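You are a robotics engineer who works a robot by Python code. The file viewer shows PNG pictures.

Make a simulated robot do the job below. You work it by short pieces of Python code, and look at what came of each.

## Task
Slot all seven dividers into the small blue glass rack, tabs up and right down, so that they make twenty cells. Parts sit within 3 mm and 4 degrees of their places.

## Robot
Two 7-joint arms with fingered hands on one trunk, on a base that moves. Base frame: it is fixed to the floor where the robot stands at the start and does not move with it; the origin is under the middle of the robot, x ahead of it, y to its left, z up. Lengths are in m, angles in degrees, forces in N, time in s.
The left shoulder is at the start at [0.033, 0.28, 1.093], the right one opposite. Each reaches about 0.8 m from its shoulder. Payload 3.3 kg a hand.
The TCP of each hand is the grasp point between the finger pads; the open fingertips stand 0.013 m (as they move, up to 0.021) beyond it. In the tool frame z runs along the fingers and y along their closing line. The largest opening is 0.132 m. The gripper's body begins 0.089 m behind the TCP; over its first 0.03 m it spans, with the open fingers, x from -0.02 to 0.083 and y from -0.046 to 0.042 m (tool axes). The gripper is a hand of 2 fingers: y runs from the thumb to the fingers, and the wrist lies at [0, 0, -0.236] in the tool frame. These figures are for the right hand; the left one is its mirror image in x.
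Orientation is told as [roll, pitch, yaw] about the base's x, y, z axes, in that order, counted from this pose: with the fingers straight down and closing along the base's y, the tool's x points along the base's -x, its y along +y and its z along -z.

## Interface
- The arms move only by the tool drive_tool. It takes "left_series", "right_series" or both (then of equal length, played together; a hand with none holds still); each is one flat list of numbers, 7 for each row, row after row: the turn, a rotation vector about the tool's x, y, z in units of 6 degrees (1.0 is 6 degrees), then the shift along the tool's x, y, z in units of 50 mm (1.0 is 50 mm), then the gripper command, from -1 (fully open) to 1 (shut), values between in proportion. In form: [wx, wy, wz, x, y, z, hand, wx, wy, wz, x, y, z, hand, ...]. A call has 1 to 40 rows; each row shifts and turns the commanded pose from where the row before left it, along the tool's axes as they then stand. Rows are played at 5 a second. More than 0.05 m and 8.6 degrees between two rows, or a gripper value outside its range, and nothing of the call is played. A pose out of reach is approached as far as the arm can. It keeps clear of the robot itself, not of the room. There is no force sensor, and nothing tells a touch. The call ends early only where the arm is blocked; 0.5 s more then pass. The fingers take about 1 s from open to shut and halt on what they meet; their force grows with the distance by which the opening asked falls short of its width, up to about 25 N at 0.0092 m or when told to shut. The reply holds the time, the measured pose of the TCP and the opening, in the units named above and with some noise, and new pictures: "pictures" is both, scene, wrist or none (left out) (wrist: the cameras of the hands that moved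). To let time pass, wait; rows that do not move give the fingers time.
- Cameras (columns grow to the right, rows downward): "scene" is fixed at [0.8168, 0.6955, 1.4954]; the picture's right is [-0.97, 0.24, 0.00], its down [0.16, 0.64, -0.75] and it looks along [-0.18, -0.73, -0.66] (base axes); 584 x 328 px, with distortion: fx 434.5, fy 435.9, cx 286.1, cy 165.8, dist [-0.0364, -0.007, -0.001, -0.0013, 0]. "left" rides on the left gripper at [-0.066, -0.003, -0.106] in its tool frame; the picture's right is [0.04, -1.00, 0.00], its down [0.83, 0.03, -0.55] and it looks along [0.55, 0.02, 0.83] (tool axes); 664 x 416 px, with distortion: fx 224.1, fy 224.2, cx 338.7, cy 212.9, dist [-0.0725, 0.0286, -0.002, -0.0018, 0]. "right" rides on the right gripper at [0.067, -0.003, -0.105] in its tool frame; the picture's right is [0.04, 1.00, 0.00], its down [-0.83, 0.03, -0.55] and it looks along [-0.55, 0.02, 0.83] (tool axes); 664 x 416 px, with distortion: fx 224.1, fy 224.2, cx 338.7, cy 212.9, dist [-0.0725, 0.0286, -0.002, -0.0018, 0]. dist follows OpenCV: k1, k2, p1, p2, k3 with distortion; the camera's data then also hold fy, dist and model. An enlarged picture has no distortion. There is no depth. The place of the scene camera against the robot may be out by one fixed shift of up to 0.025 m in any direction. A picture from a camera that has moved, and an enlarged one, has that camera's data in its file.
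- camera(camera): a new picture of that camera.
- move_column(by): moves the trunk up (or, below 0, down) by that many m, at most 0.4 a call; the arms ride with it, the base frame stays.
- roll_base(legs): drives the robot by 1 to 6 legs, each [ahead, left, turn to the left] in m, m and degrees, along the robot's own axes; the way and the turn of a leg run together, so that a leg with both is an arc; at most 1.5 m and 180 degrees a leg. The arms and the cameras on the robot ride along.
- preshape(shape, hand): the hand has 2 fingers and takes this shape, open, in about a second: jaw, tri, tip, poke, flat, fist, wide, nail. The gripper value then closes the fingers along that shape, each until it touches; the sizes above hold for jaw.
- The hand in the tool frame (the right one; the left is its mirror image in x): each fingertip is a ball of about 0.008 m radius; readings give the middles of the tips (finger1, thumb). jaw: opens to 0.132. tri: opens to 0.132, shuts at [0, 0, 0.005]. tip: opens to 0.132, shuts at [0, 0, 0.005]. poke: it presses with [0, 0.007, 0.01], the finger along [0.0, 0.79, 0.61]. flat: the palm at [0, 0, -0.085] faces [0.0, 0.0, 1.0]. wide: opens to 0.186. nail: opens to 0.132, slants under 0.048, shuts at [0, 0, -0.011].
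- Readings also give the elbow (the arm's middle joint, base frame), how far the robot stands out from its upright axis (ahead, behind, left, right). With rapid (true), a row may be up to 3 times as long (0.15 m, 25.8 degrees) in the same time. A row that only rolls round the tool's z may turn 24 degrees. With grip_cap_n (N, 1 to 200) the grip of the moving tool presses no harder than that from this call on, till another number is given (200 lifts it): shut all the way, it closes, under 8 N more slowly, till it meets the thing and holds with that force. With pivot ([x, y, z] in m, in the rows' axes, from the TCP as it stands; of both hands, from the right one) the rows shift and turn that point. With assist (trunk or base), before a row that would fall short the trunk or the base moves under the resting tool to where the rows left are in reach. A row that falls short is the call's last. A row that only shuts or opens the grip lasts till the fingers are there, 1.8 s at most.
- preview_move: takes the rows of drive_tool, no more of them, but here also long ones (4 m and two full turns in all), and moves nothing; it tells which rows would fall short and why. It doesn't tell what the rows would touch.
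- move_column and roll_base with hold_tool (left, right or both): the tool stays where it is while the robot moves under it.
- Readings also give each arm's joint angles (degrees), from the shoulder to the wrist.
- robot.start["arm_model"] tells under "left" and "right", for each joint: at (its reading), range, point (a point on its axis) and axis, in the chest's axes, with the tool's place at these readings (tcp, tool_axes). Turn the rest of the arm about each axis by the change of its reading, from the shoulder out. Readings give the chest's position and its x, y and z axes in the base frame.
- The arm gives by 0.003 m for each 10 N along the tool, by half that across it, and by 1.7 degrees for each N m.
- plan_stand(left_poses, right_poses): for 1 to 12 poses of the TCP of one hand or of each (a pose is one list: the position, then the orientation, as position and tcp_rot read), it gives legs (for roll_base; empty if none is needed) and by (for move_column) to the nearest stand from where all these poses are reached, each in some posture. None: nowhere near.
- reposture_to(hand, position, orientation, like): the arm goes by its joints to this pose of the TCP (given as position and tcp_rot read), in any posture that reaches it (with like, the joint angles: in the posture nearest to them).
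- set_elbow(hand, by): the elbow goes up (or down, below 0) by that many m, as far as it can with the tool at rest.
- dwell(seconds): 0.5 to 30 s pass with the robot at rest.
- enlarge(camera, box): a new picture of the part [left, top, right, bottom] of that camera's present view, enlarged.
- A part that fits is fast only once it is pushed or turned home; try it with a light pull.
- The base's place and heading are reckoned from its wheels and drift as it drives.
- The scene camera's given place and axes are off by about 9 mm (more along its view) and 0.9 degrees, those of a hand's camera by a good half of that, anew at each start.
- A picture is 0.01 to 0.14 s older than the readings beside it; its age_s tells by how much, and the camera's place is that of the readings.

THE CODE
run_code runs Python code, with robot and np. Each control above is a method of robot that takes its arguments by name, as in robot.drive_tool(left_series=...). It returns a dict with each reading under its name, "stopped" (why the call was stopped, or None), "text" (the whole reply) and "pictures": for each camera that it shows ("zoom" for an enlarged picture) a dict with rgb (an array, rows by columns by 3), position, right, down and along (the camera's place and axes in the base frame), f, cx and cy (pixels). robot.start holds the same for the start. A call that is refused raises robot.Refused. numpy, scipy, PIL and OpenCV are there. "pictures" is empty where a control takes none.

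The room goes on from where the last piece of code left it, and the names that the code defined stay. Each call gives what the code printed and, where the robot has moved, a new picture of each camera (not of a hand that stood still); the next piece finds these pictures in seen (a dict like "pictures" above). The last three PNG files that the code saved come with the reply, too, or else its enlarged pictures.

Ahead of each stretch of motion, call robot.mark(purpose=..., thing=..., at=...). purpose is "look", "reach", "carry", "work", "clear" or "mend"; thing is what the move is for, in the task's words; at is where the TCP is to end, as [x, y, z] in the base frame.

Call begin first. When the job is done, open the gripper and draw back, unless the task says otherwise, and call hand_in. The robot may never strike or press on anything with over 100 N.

Request:
begin()

```text
The code runs in /workdir/runs/start0.
clock: 0.0
left_position: [0.4181, 0.1988, 1.0261]
left_tcp_rot: [-0.1, 0.1, -0.1]
left_gripper_width: 0.1316
left_shape: jaw
left_fingertips: [[0.0, 0.0741, 0.0049], [-0.0004, -0.0749, 0.0052]]
left_joint angles: [142.9, 12.1, -120.6, 80.4, -83.8, 49.6, -122.4]
left_elbow: [0.2313, 0.3143, 1.3018]
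right_position: [0.3946, -0.111, 1.0704]
right_tcp_rot: [-0.1, 0.1, 0.0]
right_gripper_width: 0.1319
right_shape: jaw
right_fingertips: [[0.0002, 0.0744, 0.0049], [-0.0003, -0.0745, 0.0062]]
right_joint angles: [149.8, -5.2, -123.8, 68.5, -84.0, 64.8, 59.0]
right_elbow: [0.2095, -0.2325, 1.323]
trunk travel left (down, up): [-0.375, 0.386]
robot x, y, heading: [0.0007, 0.0023, 0.3]
stands out: [0.51, 0.28, 0.391, 0.338]
chest position: [0.0173, -0.0001, 1.0937]
chest axes: [[0.9977, 0.0, -0.0674], [0.0, 1.0, -0.0005], [0.0674, 0.0005, 0.9977]]
at 0 s; pictures: scene, right, left
```

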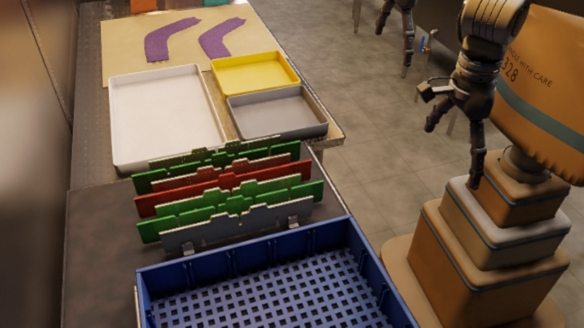

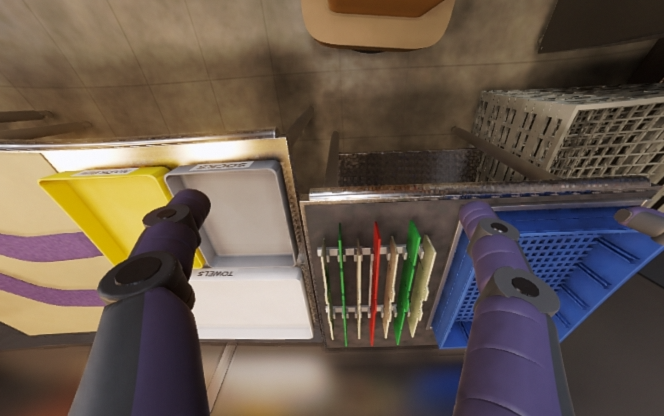

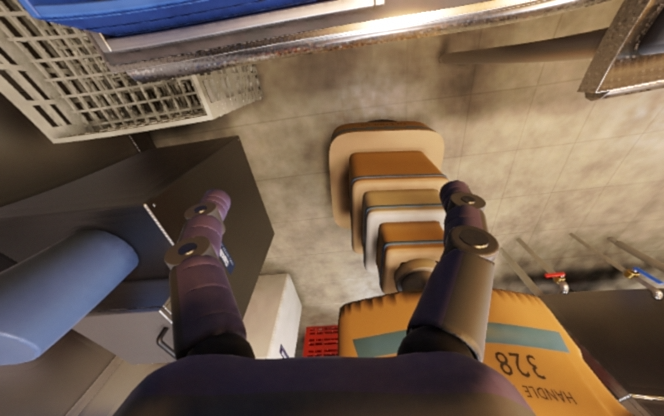

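```python
import json
print(robot.start.keys())
for k,v in robot.start['pictures'].items():
    print(k,{a:(b if a!='rgb' else b.shape) for a,b in v.items()})
print(robot.start['arm_model'])
r=robot.enlarge(camera='scene',box=[120,130,340,270])
r=robot.enlarge(camera='right',box=[300,200,460,360])
r=robot.enlarge(camera='scene',box=[120,190,420,328])
```

```text
dict_keys(['stopped', 'text', 'clock', 'left_position', 'left_tcp_rot', 'left_gripper_width', 'left_shape', 'left_fingertips', 'left_joint angles', 'left_elbow', 'right_position', 'right_tcp_rot', 'right_gripper_width', 'right_shape', 'right_fingertips', 'right_joint angles', 'right_elbow', 'trunk travel left (down, up)', 'robot x, y, heading', 'stands out', 'chest position', 'chest axes', 'pictures', 'arm_model'])
scene {'position': array([0.8168, 0.6955, 1.4954]), 'right': array([-0.97  ,  0.2431,  0.    ]), 'down': array([ 0.1603,  0.6397, -0.7517]), 'along': array([-0.1828, -0.7291, -0.6595]), 'f': 434.5, 'cx': 286.1, 'cy': 165.8, 'fy': 435.9, 'dist': array([-0.0364, -0.007 , -0.001 , -0.0013,  0.    ]), 'model': 'radial', 'age_s': 0.047, 'rgb': (328, 584, 3)}
right {'position': array([ 0.3275, -0.1119,  1.1778]), 'right': array([-4.100e-02,  9.992e-01, -6.000e-04]), 'down': array([0.8339, 0.0345, 0.5508]), 'along': array([ 0.5503,  0.0221, -0.8346]), 'f': 224.1, 'cx': 338.7, 'cy': 212.9, 'fy': 224.2, 'dist': array([-0.0725,  0.0286, -0.002 , -0.0018,  0.    ]), 'model': 'radial', 'age_s': 0.037, 'rgb': (416, 664, 3)}
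left {'position': array([0.4855, 0.1976, 1.1319]), 'right': array([-4.220e-02, -9.991e-01,  9.000e-04]), 'down': array([-0.8321,  0.0358,  0.5534]), 'along': array([-0.5529,  0.0226, -0.8329]), 'f': 224.1, 'cx': 338.7, 'cy': 212.9, 'fy': 224.2, 'dist': array([-0.0725,  0.0286, -0.002 , -0.0018,  0.    ]), 'model': 'radial', 'age_s': 0.044, 'rgb': (416, 664, 3)}
{'left': {'at': [142.94, 12.06, -120.62, 80.36, -83.76, 49.65, -122.43], 'range': [[-66.0, 170.0], [-23.0, 147.0], [-147.0, 147.0], [2.0, 144.0], [-84.0, 84.0], [-115.0, 115.0], [-172.0, 172.0]], 'point': [[0.0156, 0.2136, 0.0009], [0.0156, 0.2796, 0.0009], [0.0669, 0.2979, 0.0693], [0.2009, 0.3166, 0.2243], [0.335, 0.169, 0.2413], [0.3836, 0.198, 0.1988], [0.3875, 0.198, 0.1439]], 'axis': [[0.0, -1.0, -0.0005], [-0.8004, -0.0003, 0.5995], [-0.5862, -0.2086, -0.7828], [0.6249, 0.4985, -0.6008], [-0.4916, -0.3466, -0.7989], [-0.5349, 0.8441, -0.0371], [-0.0704, -0.0008, 0.9975]], 'slides': [False, False, False, False, False, False, False], 'tcp': [0.4002, 0.1982, -0.037], 'tool_axes': [[-0.9975, 0.0, -0.0704], [0.0, 1.0, 0.0008], [0.0704, 0.0008, -0.9975]]}, 'right': {'at': [149.79, -5.2, -123.78, 68.55, -83.96, 64.78, 59.02], 'range': [[-66.0, 170.0], [-23.0, 147.0], [-147.0, 147.0], [2.0, 144.0], [-84.0, 84.0], [-115.0, 115.0], [-172.0, 172.0]], 'point': [[0.0157, -0.2147, 0.0006], [0.0157, -0.2808, 0.0006], [0.0591, -0.2729, 0.076], [0.1732, -0.2311, 0.2421], [0.2996, -0.0782, 0.2677], [0.3564, -0.1111, 0.2415], [0.3603, -0.1112, 0.1866]], 'axis': [[0.0, -1.0, -0.0005], [0.8661, 0.0003, -0.4998], [0.4977, 0.0902, 0.8626], [-0.7451, 0.5535, 0.372], [0.3009, -0.2189, 0.9282], [0.5135, 0.8574, 0.0357], [0.0703, -0.0005, -0.9975]], 'slides': [False, False, False, False, False, False, False], 'tcp': [0.373, -0.1113,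 0.0057], 'tool_axes': [[-0.9975, 0.0, -0.0703], [0.0, 1.0, -0.0005], [0.0703, -0.0005, -0.9975]]}}
at 0 s; pictures: 002_zoom.png, 003_zoom.png, 004_zoom.png
```

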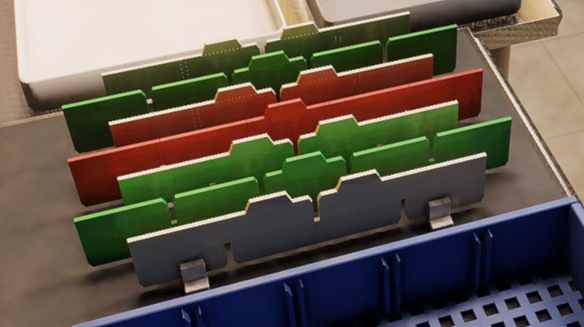

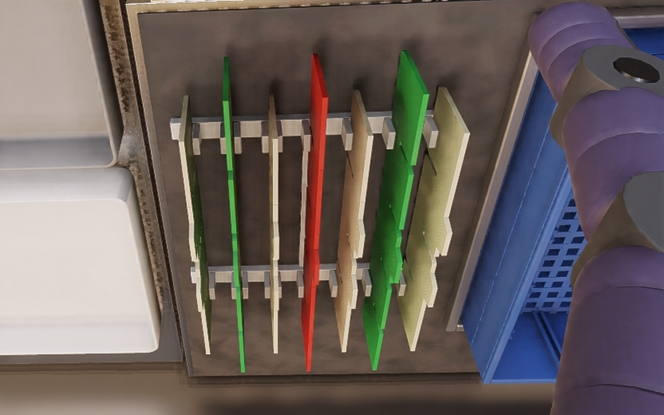

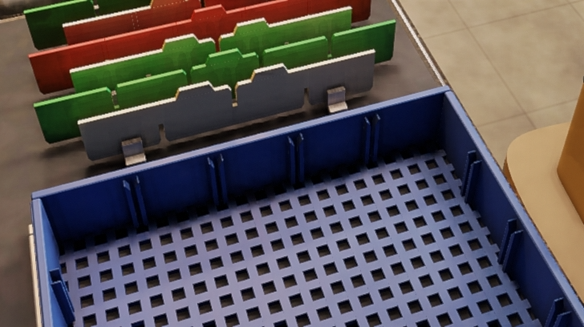

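```python
z1=robot.enlarge(camera='scene',box=[125,135,235,265])
z2=robot.enlarge(camera='scene',box=[225,125,335,255])
z3=robot.enlarge(camera='scene',box=[180,135,280,235])
print(z1['pictures']['zoom'].keys(), z1['pictures']['zoom']['rgb'].shape)
print({k:v for k,v in z1['pictures']['zoom'].items() if k!='rgb'})
```

```text
dict_keys(['position', 'right', 'down', 'along', 'f', 'cx', 'cy', 'age_s', 'rgb']) (327, 584, 3)
{'position': array([0.8168, 0.6955, 1.4954]), 'right': array([-0.97  ,  0.2431,  0.    ]), 'down': array([ 0.1603,  0.6397, -0.7517]), 'along': array([-0.1828, -0.7291, -0.6595]), 'f': 1090.7, 'cx': 559.5, 'cy': 77.2, 'age_s': 0.047}
at 0 s; pictures: 005_zoom.png, 006_zoom.png, 007_zoom.png
```

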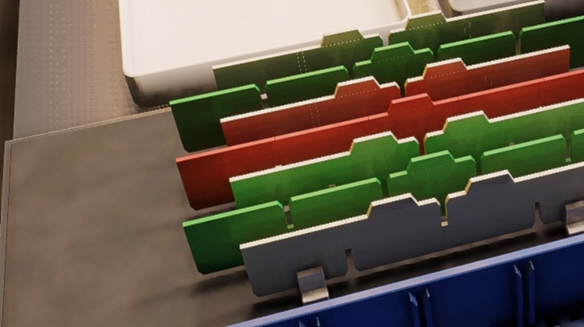

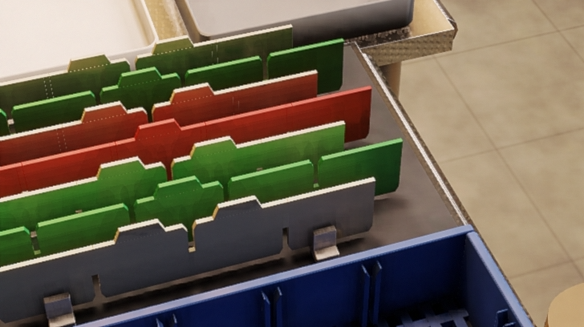

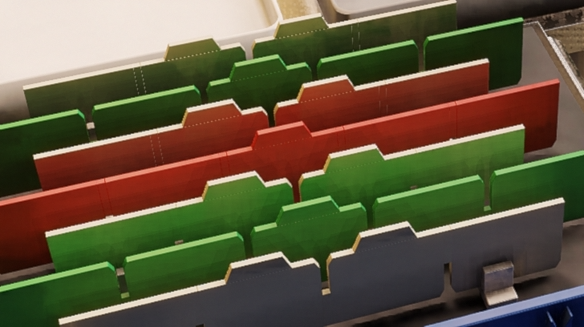

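```python
import cv2
from PIL import Image, ImageDraw
from scipy.spatial.transform import Rotation as Rot
from scipy.optimize import least_squares
np.set_printoptions(precision=4,suppress=True,linewidth=160)
def Kd(c):
    K=np.array([[c['f'],0,c['cx']],[0,c.get('fy',c['f']),c['cy']],[0,0,1.]])
    return K,np.array(c.get('dist',np.zeros(5)),float)
def camR(c):
    M=np.array([c['right'],c['down'],c['along']],float)
    u,s,vt=np.linalg.svd(M); return u@vt
def ray(c,uv):
    K,d=Kd(c)
    p=cv2.undistortPointsIter(np.array([[uv]],float),K,d,None,None,(3,100,1e-10))[0,0]
    v=camR(c).T@np.array([p[0],p[1],1.]); return np.array(c['position'],float),v/np.linalg.norm(v)
def proj(c,P):
    K,d=Kd(c); P=np.atleast_2d(np.array(P,float))
    Q=(P-np.array(c['position']))@camR(c).T
    return cv2.projectPoints(Q,np.zeros(3),np.zeros(3),K,d)[0][:,0]
def tri(*obs):
    A=np.zeros((3,3));b=np.zeros(3);rs=[]
    for c,uv in obs:
        o,v=ray(c,uv);M=np.eye(3)-np.outer(v,v);A+=M;b+=M@o;rs.append((o,M))
    p=np.linalg.solve(A,b)
    return p,[round(float(np.linalg.norm(M@(p-o))),4) for o,M in rs]
def onz(c,uv,z):
    o,v=ray(c,uv); return o+v*(z-o[2])/v[2]
def show(c,name,box=None,s=2,pts=None,lines=None,grid=20,gamma=1.0):
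    im=c['rgb']
    if gamma!=1: im=(255*(im/255.)**gamma).astype(np.uint8)
    if box is None: box=[0,0,im.shape[1],im.shape[0]]
    l,t,r,b=box
    I=Image.fromarray(im[t:b,l:r]).resize((int((r-l)*s),int((b-t)*s)),Image.BICUBIC)
    D=ImageDraw.Draw(I)
    f=lambda p:((p[0]-l+0.5)*s-0.5,(p[1]-t+0.5)*s-0.5)
    if grid:
        for x in range((l//grid+1)*grid,r,grid):
            X=f((x,0))[0];D.line([X,0,X,6],fill=(255,255,0));D.text((X-8,7),str(x),fill=(255,255,0))
        for y in range((t//grid+1)*grid,b,grid):
            Y=f((0,y))[1];D.line([0,Y,6,Y],fill=(255,255,0));D.text((8,Y-5),str(y),fill=(255,255,0))
    if pts is not None:
        for p in pts:
            X,Y=f(p);D.line([X-4,Y,X+4,Y],fill=(255,0,255));D.line([X,Y-4,X,Y+4],fill=(255,0,255))
    if lines is not None:
        for L in lines: D.line([f(p) for p in L],fill=(255,0,255),width=1)
    I.save(name)
S0=robot.enlarge(camera='scene',box=[120,130,340,270])['pictures']['zoom']
R0=robot.enlarge(camera='right',box=[300,200,460,360])['pictures']['zoom']
S1=robot.enlarge(camera='scene',box=[120,190,420,328])['pictures']['zoom']
R1=robot.enlarge(camera='right',box=[420,170,664,360])['pictures']['zoom']
show(S0,'a.png',grid=40);show(R0,'b.png',grid=40);show(R1,'c.png',grid=40)
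```

```text
at 0 s; pictures: a.png, b.png, c.png
```

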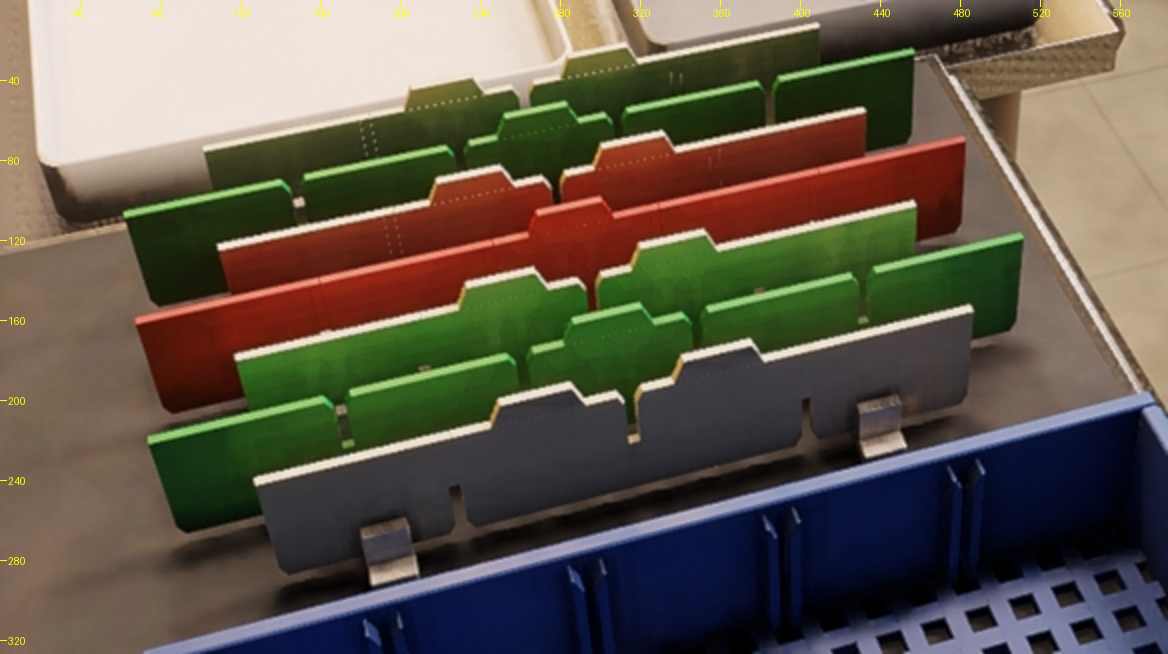

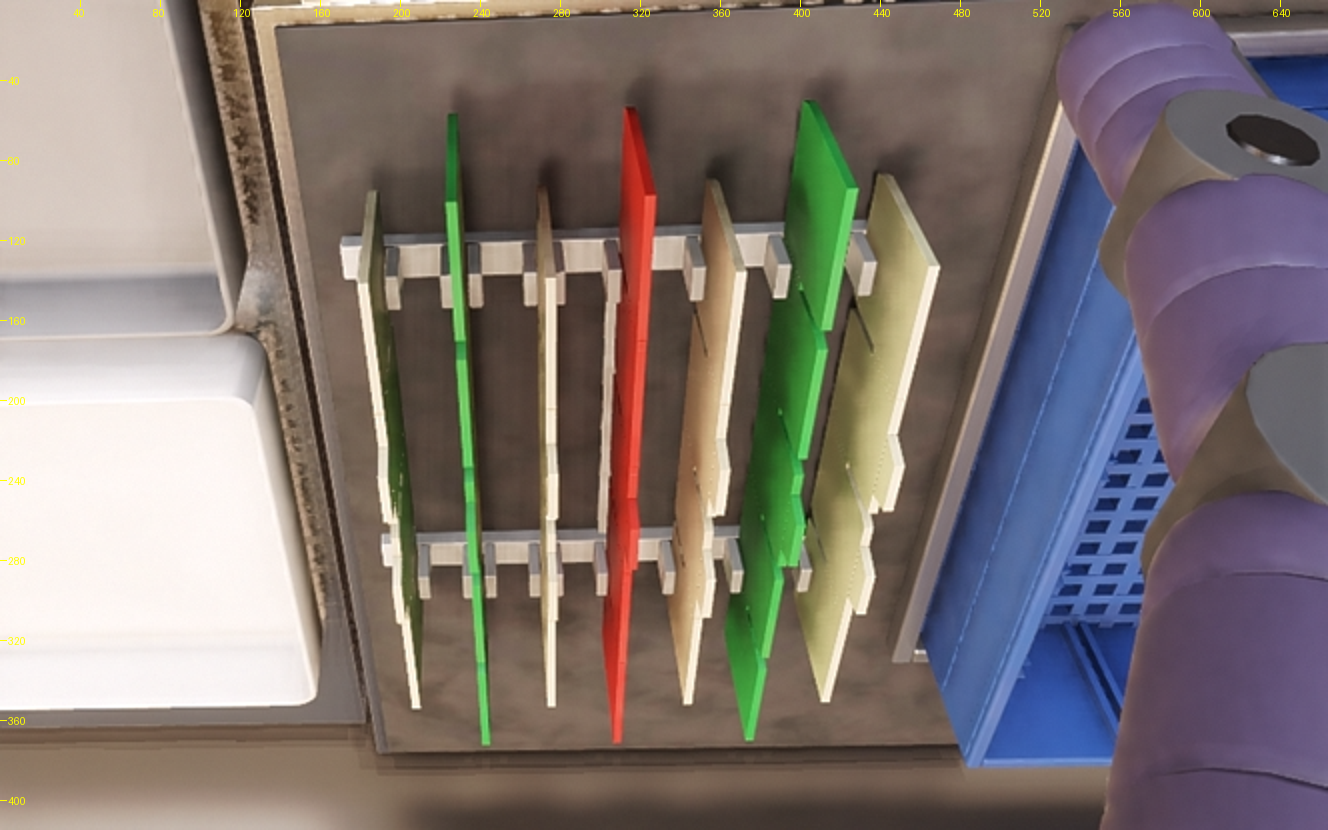

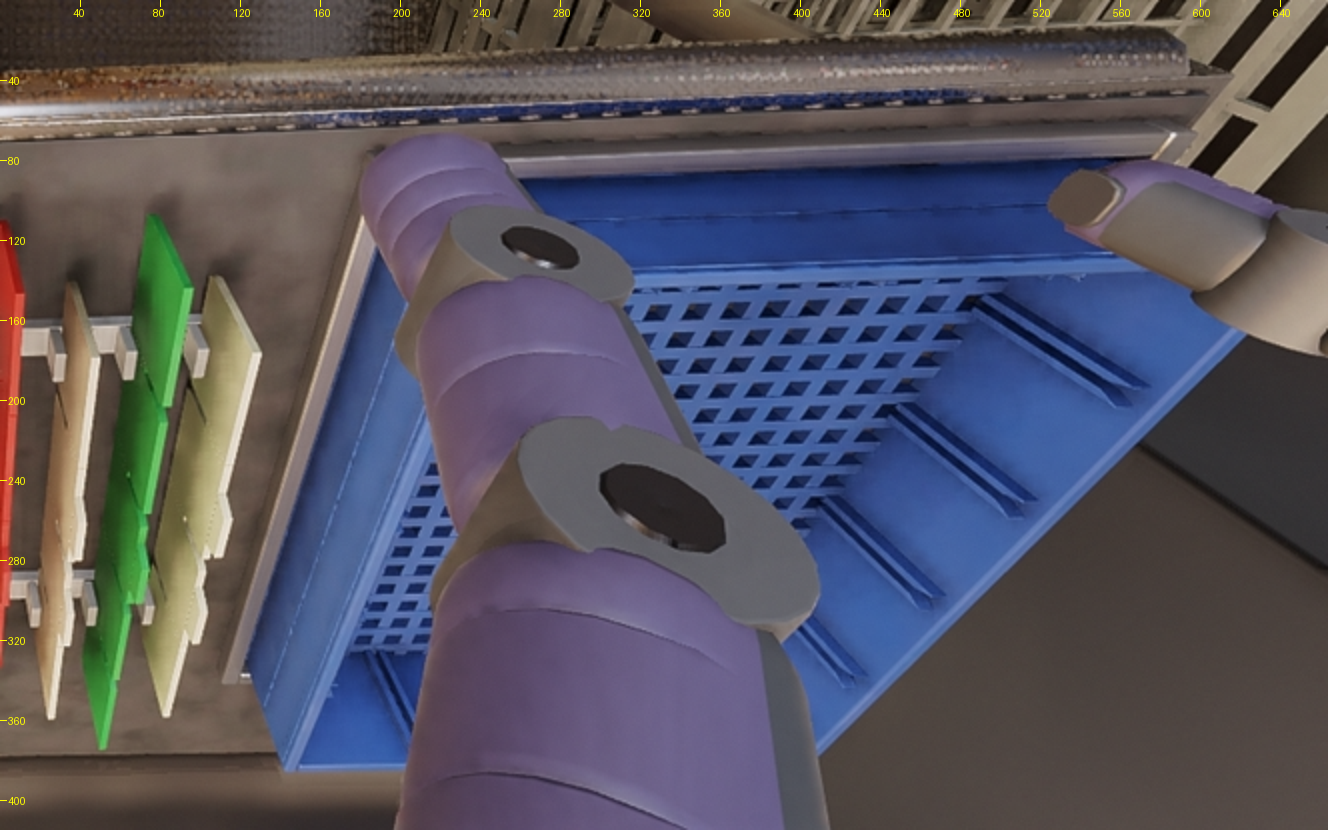

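```python
h=lambda p,s=2:((p[0]+0.5)/s-0.5,(p[1]+0.5)/s-0.5)
Sn=[(972,308),(1022,235),(915,204),(964,139),(864,110),(913,50),(819,25)]
Sf=[(255,481),(148,439),(235,357),(136,320),(218,247),(124,214),(204,150)]
Rn=[(934,267),(852,190),(741,270),(649,196),(550,278),(452,203),(364,284)]
Rf=[(826,701),(749,740),(688,704),(617,742),(551,706),(486,744),(416,708)]
for i in range(7):
    a,ea=tri((S0,h(Sn[i])),(R0,h(Rn[i])));b,eb=tri((S0,h(Sf[i])),(R0,h(Rf[i])))
    print(i+1,a,ea,b,eb,np.linalg.norm(a-b))
# rack far -y top corner
print(tri((S1,(33,194)),(R0,h((968,767)))))
# D1 bottom near corner, D2 bottom near corner
print(tri((S0,h((968,398))),(R0,h((884,174)))))
print(tri((S0,h((1016,328))),(R0,h((808,100)))))
show(S1,'a.png',grid=40)
sc=robot.start['pictures']['scene'];show(sc,'b.png',s=2,grid=40)
L1=robot.enlarge(camera='left',box=[0,0,400,120])['pictures']['zoom'];show(L1,'c.png',grid=40)
```

```text
1 [0.6152 0.092  0.8607] [0.0072, 0.0072] [0.9236 0.1185 0.8657] [0.0072, 0.0072] 0.3095938646112377
2 [0.5791 0.0516 0.8599] [0.0073, 0.0073] [0.9654 0.085  0.8661] [0.0072, 0.0072] 0.38780571354133764
3 [0.6205 0.0181 0.8597] [0.0073, 0.0073] [0.9297 0.0455 0.8655] [0.0073, 0.0073] 0.31050294686771046
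4 [ 0.5849 -0.0223  0.8592] [0.0077, 0.0077] [0.9709 0.0124 0.8658] [0.0073, 0.0073] 0.38762977210120314
5 [ 0.6263 -0.0552  0.8604] [0.0079, 0.0079] [ 0.9354 -0.0274  0.865 ] [0.0073, 0.0073] 0.31043854832416645
6 [ 0.59   -0.0949  0.8608] [0.0076, 0.0076] [ 0.9769 -0.06    0.8656] [0.0071, 0.0071] 0.38849867201165567
7 [ 0.6313 -0.1271  0.8616] [0.0077, 0.0077] [ 0.9407 -0.0995  0.8647] [0.0075, 0.0075] 0.31064168435574213
(array([0.9634, 0.2029, 0.878 ]), [0.0082, 0.0082])
(array([0.6156, 0.0924, 0.8027]), [0.008, 0.008])
(array([0.5799, 0.0525, 0.8002]), [0.0083, 0.0083])
at 0 s; pictures: a.png, b.png, c.png
```

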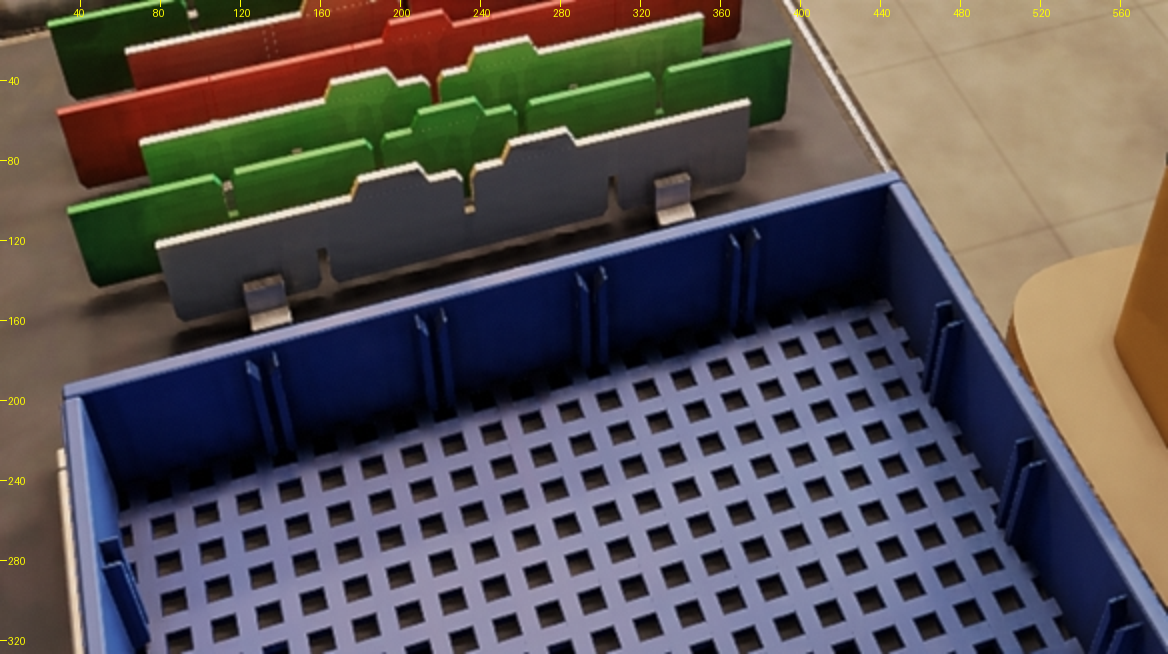

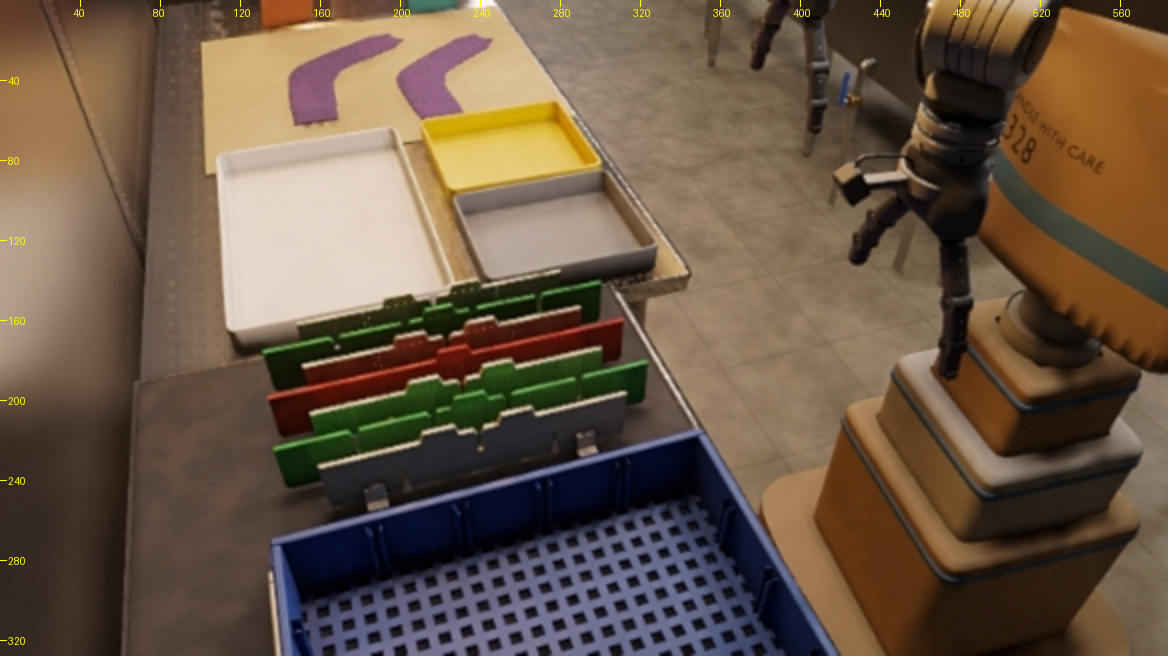

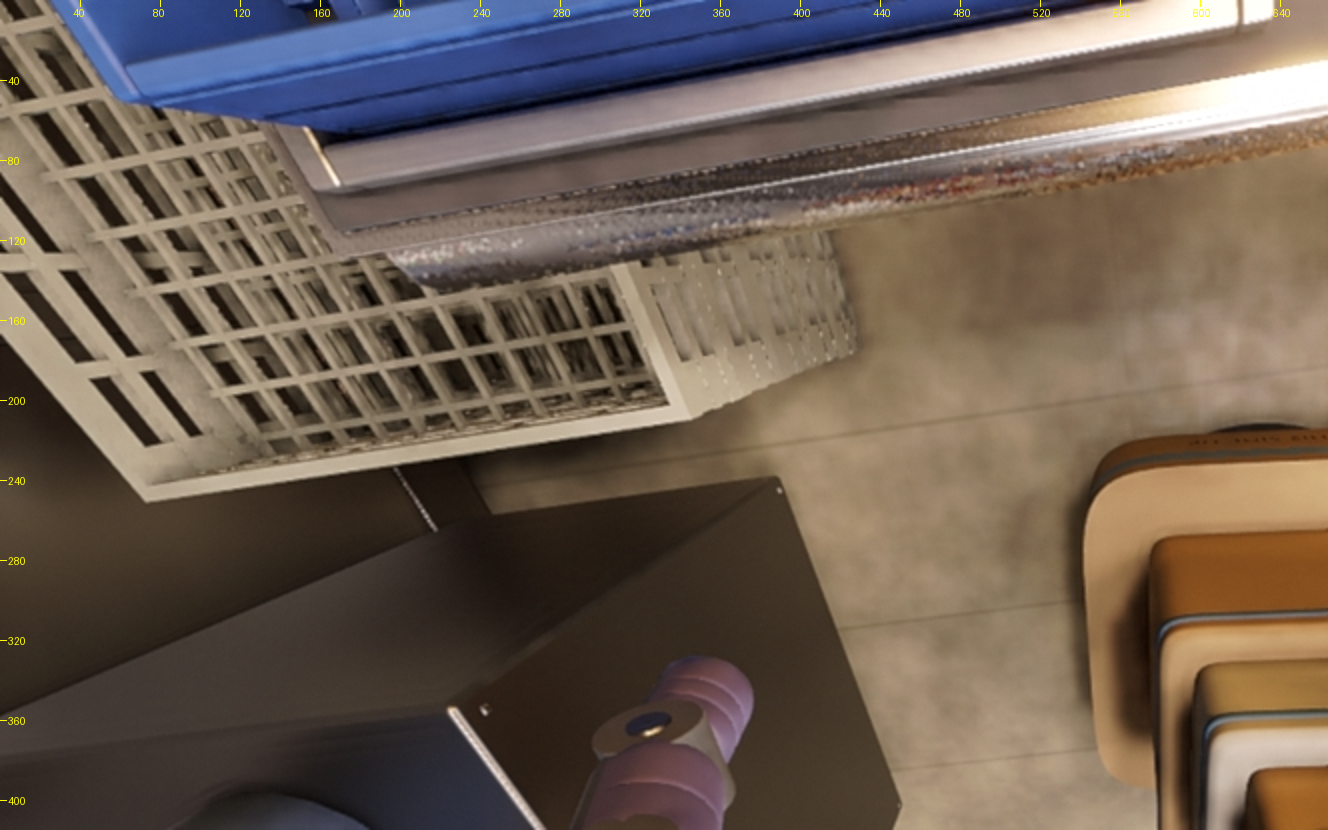

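```python
Rc=robot.start['pictures']['right'];Lc=robot.start['pictures']['left']
R2=robot.enlarge(camera='right',box=[260,0,560,200])['pictures']['zoom'];show(R2,'a.png',grid=40)
L2=robot.enlarge(camera='left',box=[300,0,664,230])['pictures']['zoom'];show(L2,'b.png',grid=40)
for nm,poses in dict(
  a=[[0.775,-0.11,0.87,0,0,0],[0.775,0.1,0.87,0,0,0],[0.77,0.43,0.87,0,0,0],[0.77,0.43,0.97,0,0,0],[0.89,0.35,0.87,0,0,90],[0.89,0.35,0.97,0,0,90],[0.65,0.35,0.87,0,0,90]],
  b=[[0.775,-0.11,0.87,0,0,180],[0.775,0.1,0.87,0,0,180],[0.77,0.43,0.87,0,0,180],[0.77,0.43,0.97,0,0,180],[0.89,0.35,0.87,0,0,90],[0.89,0.35,0.97,0,0,90],[0.65,0.35,0.87,0,0,90]],
  c=[[0.775,0.065,0.87,0,0,0],[0.77,0.43,0.87,0,0,0],[0.77,0.43,0.97,0,0,0]]).items():
    try: print(nm,robot.plan_stand(left_poses=poses)['text'])
    except Exception as e: print(nm,e)
```

```text
a legs: [[0.3, 0.0, 0.0], [0.0, 0.0, -30.0]]
by: 0.1
b legs: [[0.3, 0.0, 0.0], [0.0, 0.0, -30.0]]
by: 0.1
c legs: [[0.3, 0.0, 0.0], [0.0, 0.0, -15.0]]
by: 0.0
at 0 s; pictures: scene, a.png, b.png
```

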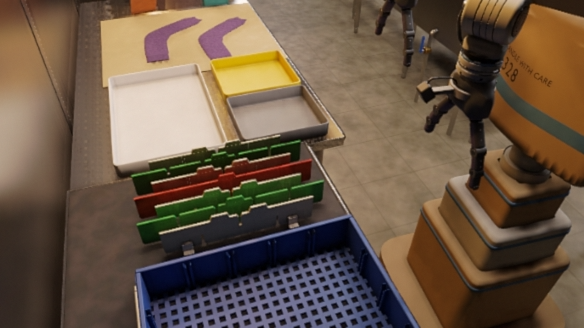

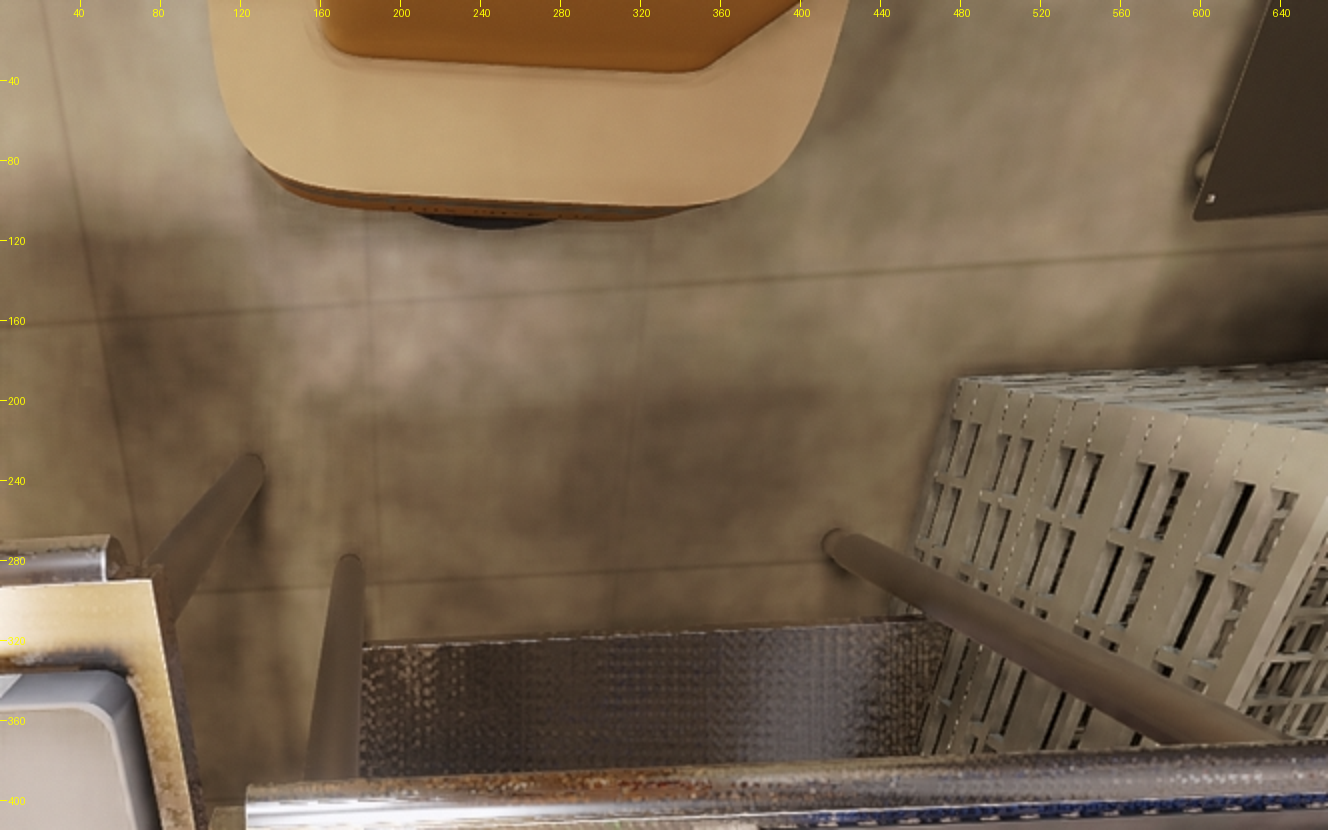

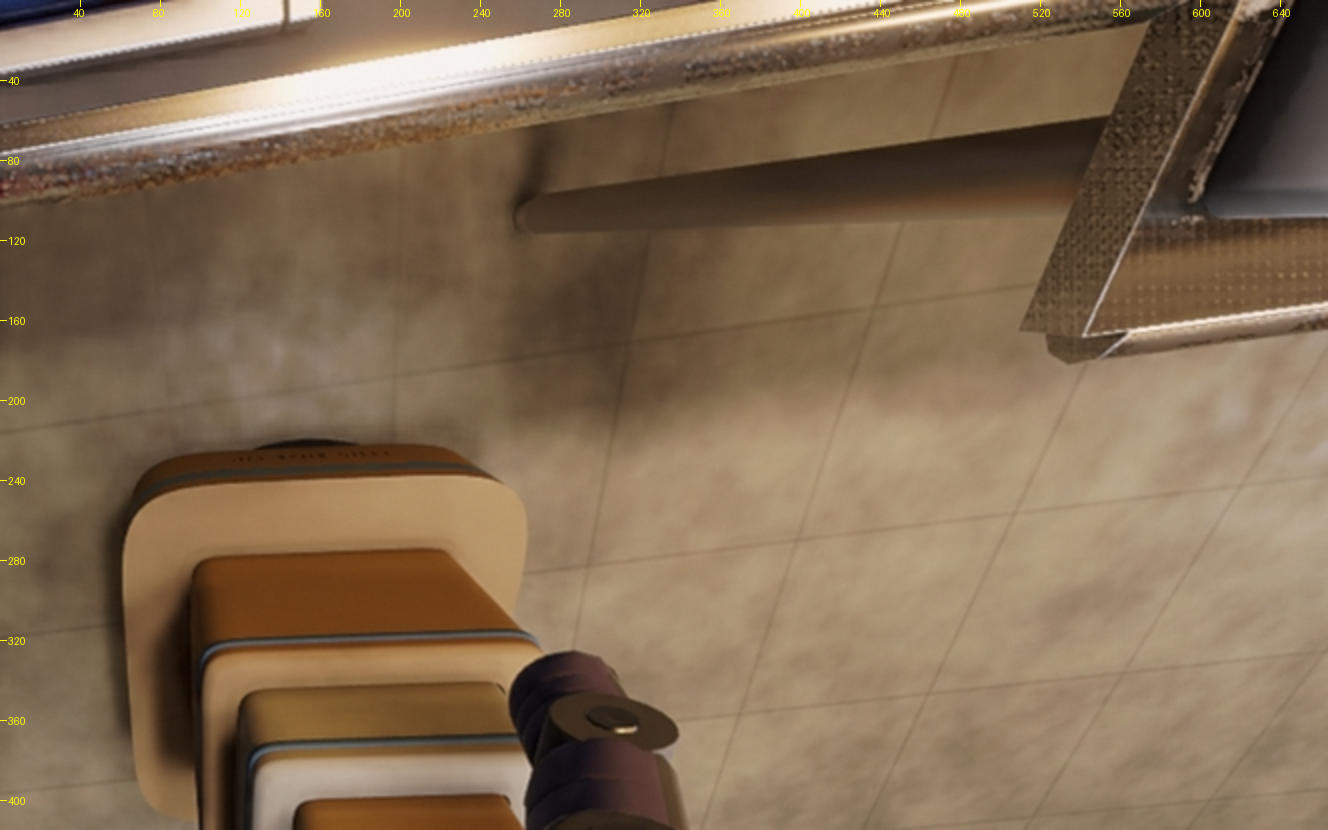

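```python
print('leg right table',onz(R2,h((250,470)),0), tri((R2,h((250,470))),(L2,h((528,215)))))
print('leg1',onz(R2,h((350,568)),0),'leg2',onz(R2,h((835,543)),0))
print('crate',onz(R2,h((958,378)),0),'cab',onz(R2,h((1197,218)),0.05))
print('base front',tri((R2,h((485,228))),(L2,h((308,440)))))
print('table corner right',tri((R2,h((153,580))),(L2,h((1085,336)))))
for p in [(250,790),(700,770),(1300,742)]: print('table edge',onz(R2,h(p),0.77))
for p in [(10,205),(600,118),(1100,30)]: print('table edge',onz(L2,h(p),0.77))
for p in [(140,490),(124,560),(526,520),(480,480),(300,478)]: print('base',onz(L2,h(p),0.22))
for p in [(200,560),(445,550)]: print('col',onz(L2,h(p),0.22))
AM=robot.start['arm_model']
def fk(hand,q,chest_p,chest_R):
    m=AM[hand];T=np.eye(4)
    pts=[]
    for i in range(7):
        a=np.array(m['axis'][i]);a/=np.linalg.norm(a);p=np.array(m['point'][i])
        pts.append(T[:3,:3]@p+T[:3,3])
        R=Rot.from_rotvec(a*np.radians(q[i]-m['at'][i])).as_matrix()
        Ti=np.eye(4);Ti[:3,:3]=R;Ti[:3,3]=p-R@p;T=T@Ti
    p=T[:3,:3]@np.array(m['tcp'])+T[:3,3];R=T[:3,:3]@np.array(m['tool_axes']).T
    return chest_p+chest_R@p,chest_R@R,[chest_p+chest_R@x for x in pts]
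R00=np.diag([-1.,1,-1])
def rpy2R(r): return Rot.from_euler('xyz',r,degrees=True).as_matrix()@R00
def R2rpy(R): return Rot.from_matrix(R@R00.T).as_euler('xyz',degrees=True)
st=robot.start
cp=np.array(st['chest position']);cR=np.array(st['chest axes']).T
for hd in ['left','right']:
    p,R,pts=fk(hd,st[hd+'_joint angles'],cp,cR);print(p,R2rpy(R),st[hd+'_position']);print(np.array(pts))
```

```text
leg right table [ 0.5116 -0.2424  0.    ] (array([ 0.505 , -0.2382,  0.0296]), [0.0021, 0.0021])
leg1 [ 0.6222 -0.1173  0.    ] leg2 [0.5662 0.495  0.    ]
crate [0.3805 0.5761 0.    ] cab [0.2286 0.7316 0.05  ]
base front (array([0.2696, 0.0077, 0.0536]), [0.0034, 0.0034])
table corner right (array([ 0.4408, -0.2046,  0.7513]), [0.0029, 0.0029])
table edge [ 0.5424 -0.1614  0.77  ]
table edge [0.5216 0.0666 0.77  ]
table edge [0.4941 0.3604 0.77  ]
table edge [0.5027 0.2518 0.77  ]
table edge [0.519  0.0353 0.77  ]
table edge [ 0.5354 -0.1304  0.77  ]
base [0.2598 0.2243 0.22  ]
base [0.1791 0.2479 0.22  ]
base [ 0.2067 -0.2248  0.22  ]
base [ 0.2544 -0.1625  0.22  ]
base [0.2653 0.0421 0.22  ]
col [0.1752 0.1565 0.22  ]
col [ 0.1749 -0.136   0.22  ]
[0.414  0.1984 1.0294] [ 0.0459 -0.1449  0.0455] [0.4181, 0.1988, 1.0261]
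[[0.0329 0.2135 1.0934]
 [0.0329 0.2795 1.0934]
 [0.0888 0.2979 1.1581]
 [0.233  0.3168 1.3036]
 [0.3679 0.1692 1.3115]
 [0.4134 0.1982 1.2658]
 [0.4136 0.1982 1.2108]]
[ 0.3899 -0.1115  1.0745] [-0.0367 -0.1801 -0.0518] [0.3946, -0.111, 1.0704]
[[ 0.033  -0.2148  1.0933]
 [ 0.033  -0.2809  1.0934]
 [ 0.0814 -0.273   1.1657]
 [ 0.2064 -0.2311  1.3237]
 [ 0.3343 -0.0783  1.3408]
 [ 0.3892 -0.1112  1.3109]
 [ 0.3894 -0.1113  1.2558]]
at 0 s; pictures: none, as the robot has not moved
```

```python
def skew(a): return np.array([[0,-a[2],a[1]],[a[2],0,-a[0]],[-a[1],a[0],0]])
class Arm:
    def __init__(s,hand):
        m=AM[hand];s.ax=np.array(m['axis']);s.ax/=np.linalg.norm(s.ax,axis=1)[:,None]
        s.pt=np.array(m['point']);s.at=np.radians(m['at']);s.rg=np.radians(m['range']);s.tcp=np.array(m['tcp']);s.R=np.array(m['tool_axes']).T
        s.K=[skew(a) for a in s.ax];s.K2=[k@k for k in s.K]
    def fk(s,q):
        R=np.eye(3);t=np.zeros(3);A=[];P=[]
        for i in range(7):
            A.append(R@s.ax[i]);P.append(R@s.pt[i]+t)
            d=q[i]-s.at[i];Ri=np.eye(3)+np.sin(d)*s.K[i]+(1-np.cos(d))*s.K2[i]
            t=t+R@(s.pt[i]-Ri@s.pt[i]);R=R@Ri
        p=R@s.tcp+t;A=np.array(A);P=np.array(P)
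        return p,R@s.R,np.vstack([np.cross(A,p-P).T,A.T]),P
    def ik(s,p,R,q0,n=60):
        q=q0.copy();mid=s.rg.mean(1);hw=(s.rg[:,1]-s.rg[:,0])/2
        for it in range(n):
            pp,RR,J,P=s.fk(q)
            e=np.r_[p-pp,Rot.from_matrix(R@RR.T).as_rotvec()]
            Jp=J.T@np.linalg.inv(J@J.T+1e-4*np.eye(6))
            u=(q-mid)/hw;g=-u**7/hw
            dq=Jp@e+((np.eye(7)-np.linalg.pinv(J)@J)@g*0.3 if it<n-8 else 0)
            dq*=min(1,0.3/np.abs(dq).max()+1e-9)
            q=np.clip(q+dq,s.rg[:,0],s.rg[:,1])
        pp,RR,J,P=s.fk(q);e=np.r_[p-pp,0.2*Rot.from_matrix(R@RR.T).as_rotvec()]
        return q,np.linalg.norm(e),P
LA=Arm('left');RA=Arm('right')
def Rz(d): return Rot.from_euler('z',d,degrees=True).as_matrix()
def chest(x,y,hd,by): return np.array([x,y,0])+Rz(hd)@np.array([0.0173,0,1.0937+by]),Rz(hd)@cR
def evalstand(x,y,hd,by,poses,verbose=False):
    c,C=chest(x,y,hd,by);q=LA.at.copy();worst=1e9
    for ps in poses:
        p=C.T@(np.array(ps[:3])-c);R=C.T@rpy2R([0,0,ps[3]])
        best=None
        for q7 in [q[6],-2,0,2]:
            q0=q.copy();q0[6]=q7
            qq,e,P=LA.ik(p,R,q0)
            if e<1e-3: break
        mg=np.degrees(np.minimum(qq-LA.rg[:,0],LA.rg[:,1]-qq))
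        if verbose: print(ps,np.degrees(qq).round(0),round(e,4),'elbow',(c+C@P[3]).round(2))
        if e<1e-3: q=qq
        worst=min(worst,mg.min() if e<1e-3 else -e*1000)
    return worst
def keyposes(y0,y1):
    return [[0.772,0.068,0.97,y0],[0.772,0.068,0.86,y0],[0.76,-0.113,0.86,y0],[0.76,-0.113,0.97,y0],[0.742,0.425,0.97,y0],[0.742,0.425,0.85,y0],[0.756,0.27,0.85,y0],
            [0.87,0.32,0.97,y1],[0.87,0.32,0.85,y1],[0.63,0.30,0.85,y1],[0.63,0.30,0.97,y1]]
for y0,y1 in [(5,95),(5,-85),(185,275)]:
    print(y0,y1,evalstand(0.27,0.05,-25,0.12,keyposes(y0,y1),True))
```

```text
[0.772, 0.068, 0.97, 5] [ 121.   20. -125.   89.  -66.   26.  -84.] 0.0 elbow [0.68 0.25 1.33]
[0.772, 0.068, 0.86, 5] [ 103.   21. -120.   83.  -65.   11.  -88.] 0.0 elbow [0.71 0.24 1.24]
[0.76, -0.113, 0.86, 5] [  88.  -23. -147.   11.  -63.   52.  172.] 0.3142 elbow [0.6  0.06 1.16]
[0.76, -0.113, 0.97, 5] [ 101.  -23. -147.   11.  -77.   62.  172.] 0.274 elbow [0.6  0.06 1.23]
[0.742, 0.425, 0.97, 5] [ 143.   84. -121.  127.  -84.    0.  172.] 0.3206 elbow [0.58 0.53 1.25]
[0.742, 0.425, 0.85, 5] [  97.   86. -108.  102.  -76.   -3. -135.] 0.0 elbow [0.58 0.53 1.21]
[0.756, 0.27, 0.85, 5] [ 103.   60. -119.  107.  -69.   -1. -104.] 0.0 elbow [0.67 0.44 1.23]
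[0.87, 0.32, 0.97, 95] [ 124.   48. -136.   71.  -76.   26.  -42.] 0.0 elbow [0.68 0.39 1.3 ]
[0.87, 0.32, 0.85, 95] [  99.   51. -119.   65.  -69.   13.  -44.] 0.0 elbow [0.69 0.39 1.22]
[0.63, 0.3, 0.85, 95] [ 103.   73. -120.  140.  -74.  -15.    4.] 0.0 elbow [0.63 0.49 1.22]
[0.63, 0.3, 0.97, 95] [ 148.   73. -132.  144.  -83.   17.   13.] 0.0326 elbow [0.6  0.5  1.29]
5 95 -320.6489349869778
[0.772, 0.068, 0.97, 5] [ 121.   20. -125.   89.  -66.   26.  -84.] 0.0 elbow [0.68 0.25 1.33]
[0.772, 0.068, 0.86, 5] [ 103.   21. -120.   83.  -65.   11.  -88.] 0.0 elbow [0.71 0.24 1.24]
[0.76, -0.113, 0.86, 5] [  88.  -23. -147.   11.  -63.   52.  172.] 0.3142 elbow [0.6  0.06 1.16]
[0.76, -0.113, 0.97, 5] [ 101.  -23. -147.   11.  -77.   62.  172.] 0.274 elbow [0.6  0.06 1.23]
[0.742, 0.425, 0.97, 5] [ 143.   84. -121.  127.  -84.    0.  172.] 0.3206 elbow [0.58 0.53 1.25]
[0.742, 0.425, 0.85, 5] [  97.   86. -108.  102.  -76.   -3. -135.] 0.0 elbow [0.58 0.53 1.21]
[0.756, 0.27, 0.85, 5] [ 103.   60. -119.  107.  -69.   -1. -104.] 0.0 elbow [0.67 0.44 1.23]
[0.87, 0.32, 0.97, -85] [ 124.   48. -134.   71.  -77.   25.  137.] 0.0 elbow [0.68 0.39 1.3 ]
[0.87, 0.32, 0.85, -85] [  98.   51. -117.   65.  -70.   12.  135.] 0.0 elbow [0.69 0.4  1.22]
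[0.63, 0.3, 0.85, -85] [ 103.   73. -121.  140.  -73.  -15.  172.] 0.0412 elbow [0.63 0.49 1.22]
[0.63, 0.3, 0.97, -85] [ 150.   72. -135.  144.  -82.   16.  172.] 0.0591 elbow [0.6  0.5  1.29]
5 -85 -320.6489349869778
[0.772, 0.068, 0.97, 185] [ 121.   20. -124.   89.  -66.   26.   96.] 0.0 elbow [0.68 0.25 1.33]
[0.772, 0.068, 0.86, 185] [ 102.   21. -119.   83.  -65.   11.   92.] 0.0 elbow [0.71 0.24 1.24]
[0.76, -0.113, 0.86, 185] [  96.  -23. -147.   28.  -44.   56.  107.] 0.0562 elbow [0.6  0.06 1.2 ]
[0.76, -0.113, 0.97, 185] [ 113.  -23. -147.   38.  -49.   62.  105.] 0.027 elbow [0.6  0.07 1.28]
[0.742, 0.425, 0.97, 185] [ 155.   85. -136.  106.  -84.    9.   48.] 0.1283 elbow [0.58 0.53 1.24]
[0.742, 0.425, 0.85, 185] [  97.   86. -108.  102.  -76.   -3.   45.] 0.0 elbow [0.58 0.53 1.21]
[0.756, 0.27, 0.85, 185] [ 103.   60. -119.  107.  -69.   -1.   76.] 0.0 elbow [0.67 0.44 1.23]
[0.87, 0.32, 0.97, 275] [ 124.   48. -134.   71.  -77.   25.  137.] 0.0 elbow [0.68 0.39 1.3 ]
[0.87, 0.32, 0.85, 275] [  98.   51. -117.   65.  -70.   12.  135.] 0.0 elbow [0.69 0.4  1.22]
[0.63, 0.3, 0.85, 275] [ 103.   73. -121.  140.  -73.  -15.  172.] 0.0412 elbow [0.63 0.49 1.22]
[0.63, 0.3, 0.97, 275] [ 150.   72. -135.  144.  -82.   16.  172.] 0.0591 elbow [0.6  0.5  1.29]
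185 275 -128.25666083391178
at 0 s; pictures: none, as the robot has not moved
```

```python
from scipy.optimize import minimize
import time
def ikm(A,p,R,q0):
    # maximise least margin
    def con(x):
        pp,RR,J,P=A.fk(x[:7]);return np.r_[pp-p,Rot.from_matrix(RR@R.T).as_rotvec()]
    def jac(x):
        pp,RR,J,P=A.fk(x[:7]);return np.c_[J,np.zeros(6)]
    G=np.r_[np.c_[np.eye(7),-np.ones(7)],np.c_[-np.eye(7),-np.ones(7)]];g0=np.r_[-A.rg[:,0],A.rg[:,1]]
    G[3,7]=-2
    r=minimize(lambda x:-x[7],np.r_[q0,0],jac=lambda x:np.r_[np.zeros(7),-1],constraints=[dict(type='eq',fun=con,jac=jac),dict(type='ineq',fun=lambda x:G@x+g0,jac=lambda x:G)],method='SLSQP',options=dict(maxiter=40,ftol=1e-4))
    e=np.linalg.norm(con(r.x))
    return r.x[:7],(np.degrees(r.x[7]) if e<2e-3 else -50),A.fk(r.x[:7])[3]
def evalstand(x,y,hd,by,poses,verbose=False,stop=-99):
    c,C=chest(x,y,hd,by);worst=1e9
    for ps in poses:
        p=C.T@(np.array(ps[:3])-c);R=C.T@rpy2R([0,0,ps[3]])
        q0=np.radians([105,40,-115,85,-65,15,(ps[3]-hd-120+180)%360-180])
        qq,m,P=ikm(LA,p,R,q0)
        if verbose: print(ps,np.degrees(qq).round(0),round(m,1),'elbow',(c+C@P[3]).round(2))
        worst=min(worst,m)
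        if worst<stop: break
    return worst
def basedist(x,y,hd,pt):
    d=Rz(hd)[:2,:2].T@(np.array(pt)-[x,y]);r=0.10
    e=np.abs(d)-np.array([0.275-r,0.255-r]);return np.linalg.norm(np.maximum(e,0))+min(max(e),0)-r
def clearance(x,y,hd):
    c=[basedist(x,y,hd,p)-0.02 for p in [(0.51,-0.24),(0.622,-0.117),(0.566,0.495)]]
    c+=[min(basedist(x,y,hd,(0.61-0.09*(yy+0.117),yy)) for yy in np.linspace(-0.1,0.5,30)),basedist(x,y,hd,(0.38,0.576)),basedist(x,y,hd,(0.23,0.73))]
    return min(c)
t=time.time();res=[]
KP=keyposes(185,95)
for hd in [0,-10,-20,-30,-45]:
  for x in [0.2,0.24,0.28]:
    for y in [-0.1,-0.05,0,0.05]:
      cl=clearance(x,y,hd)
      if cl<0.015: continue
      for by in [0.1,0.2]:
        res.append((round(evalstand(x,y,hd,by,KP,stop=0),1),x,y,hd,by,round(cl,3)))
res.sort(reverse=True);print(time.time()-t)
for r in res[:25]:print(r)
```

```text
3.6224701404571533
(np.float64(10.0), 0.24, -0.05, -30, 0.2, np.float64(0.03))
(np.float64(4.7), 0.24, 0, -30, 0.2, np.float64(0.026))
(np.float64(1.3), 0.24, 0, -30, 0.1, np.float64(0.026))
(np.float64(1.0), 0.24, -0.05, -30, 0.1, np.float64(0.03))
(np.float64(-0.0), 0.24, -0.05, -45, 0.1, np.float64(0.03))
(np.float64(-1.6), 0.2, 0, -30, 0.1, np.float64(0.066))
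(np.float64(-1.8), 0.2, 0.05, -20, 0.2, np.float64(0.069))
(np.float64(-3.5), 0.28, 0.05, 0, 0.1, np.float64(0.026))
(np.float64(-3.5), 0.24, 0.05, -30, 0.1, np.float64(0.021))
(np.float64(-3.9), 0.24, -0.05, -20, 0.1, np.float64(0.024))
(np.float64(-4.6), 0.24, -0.05, -20, 0.2, np.float64(0.024))
(np.float64(-5.1), 0.2, -0.05, -30, 0.2, np.float64(0.068))
(np.float64(-5.4), 0.28, 0.05, 0, 0.2, np.float64(0.026))
(np.float64(-6.2), 0.2, -0.1, -20, 0.1, np.float64(0.044))
(np.float64(-7.1), 0.2, -0.1, -45, 0.1, np.float64(0.023))
(np.float64(-8.0), 0.2, -0.1, -20, 0.2, np.float64(0.044))
(np.float64(-9.1), 0.2, 0, -10, 0.2, np.float64(0.054))
(np.float64(-10.6), 0.2, 0, -10, 0.1, np.float64(0.054))
(np.float64(-13.7), 0.2, -0.05, -20, 0.1, np.float64(0.061))
(np.float64(-14.0), 0.24, 0, -20, 0.1, np.float64(0.034))
(np.float64(-14.0), 0.2, -0.05, -10, 0.2, np.float64(0.043))
(np.float64(-15.0), 0.2, -0.05, -30, 0.1, np.float64(0.068))
(np.float64(-15.9), 0.2, -0.1, -30, 0.1, np.float64(0.043))
(np.float64(-18.8), 0.2, -0.1, -30, 0.2, np.float64(0.043))
(np.float64(-19.0), 0.2, 0, -30, 0.2, np.float64(0.066))
at 0 s; pictures: none, as the robot has not moved
```

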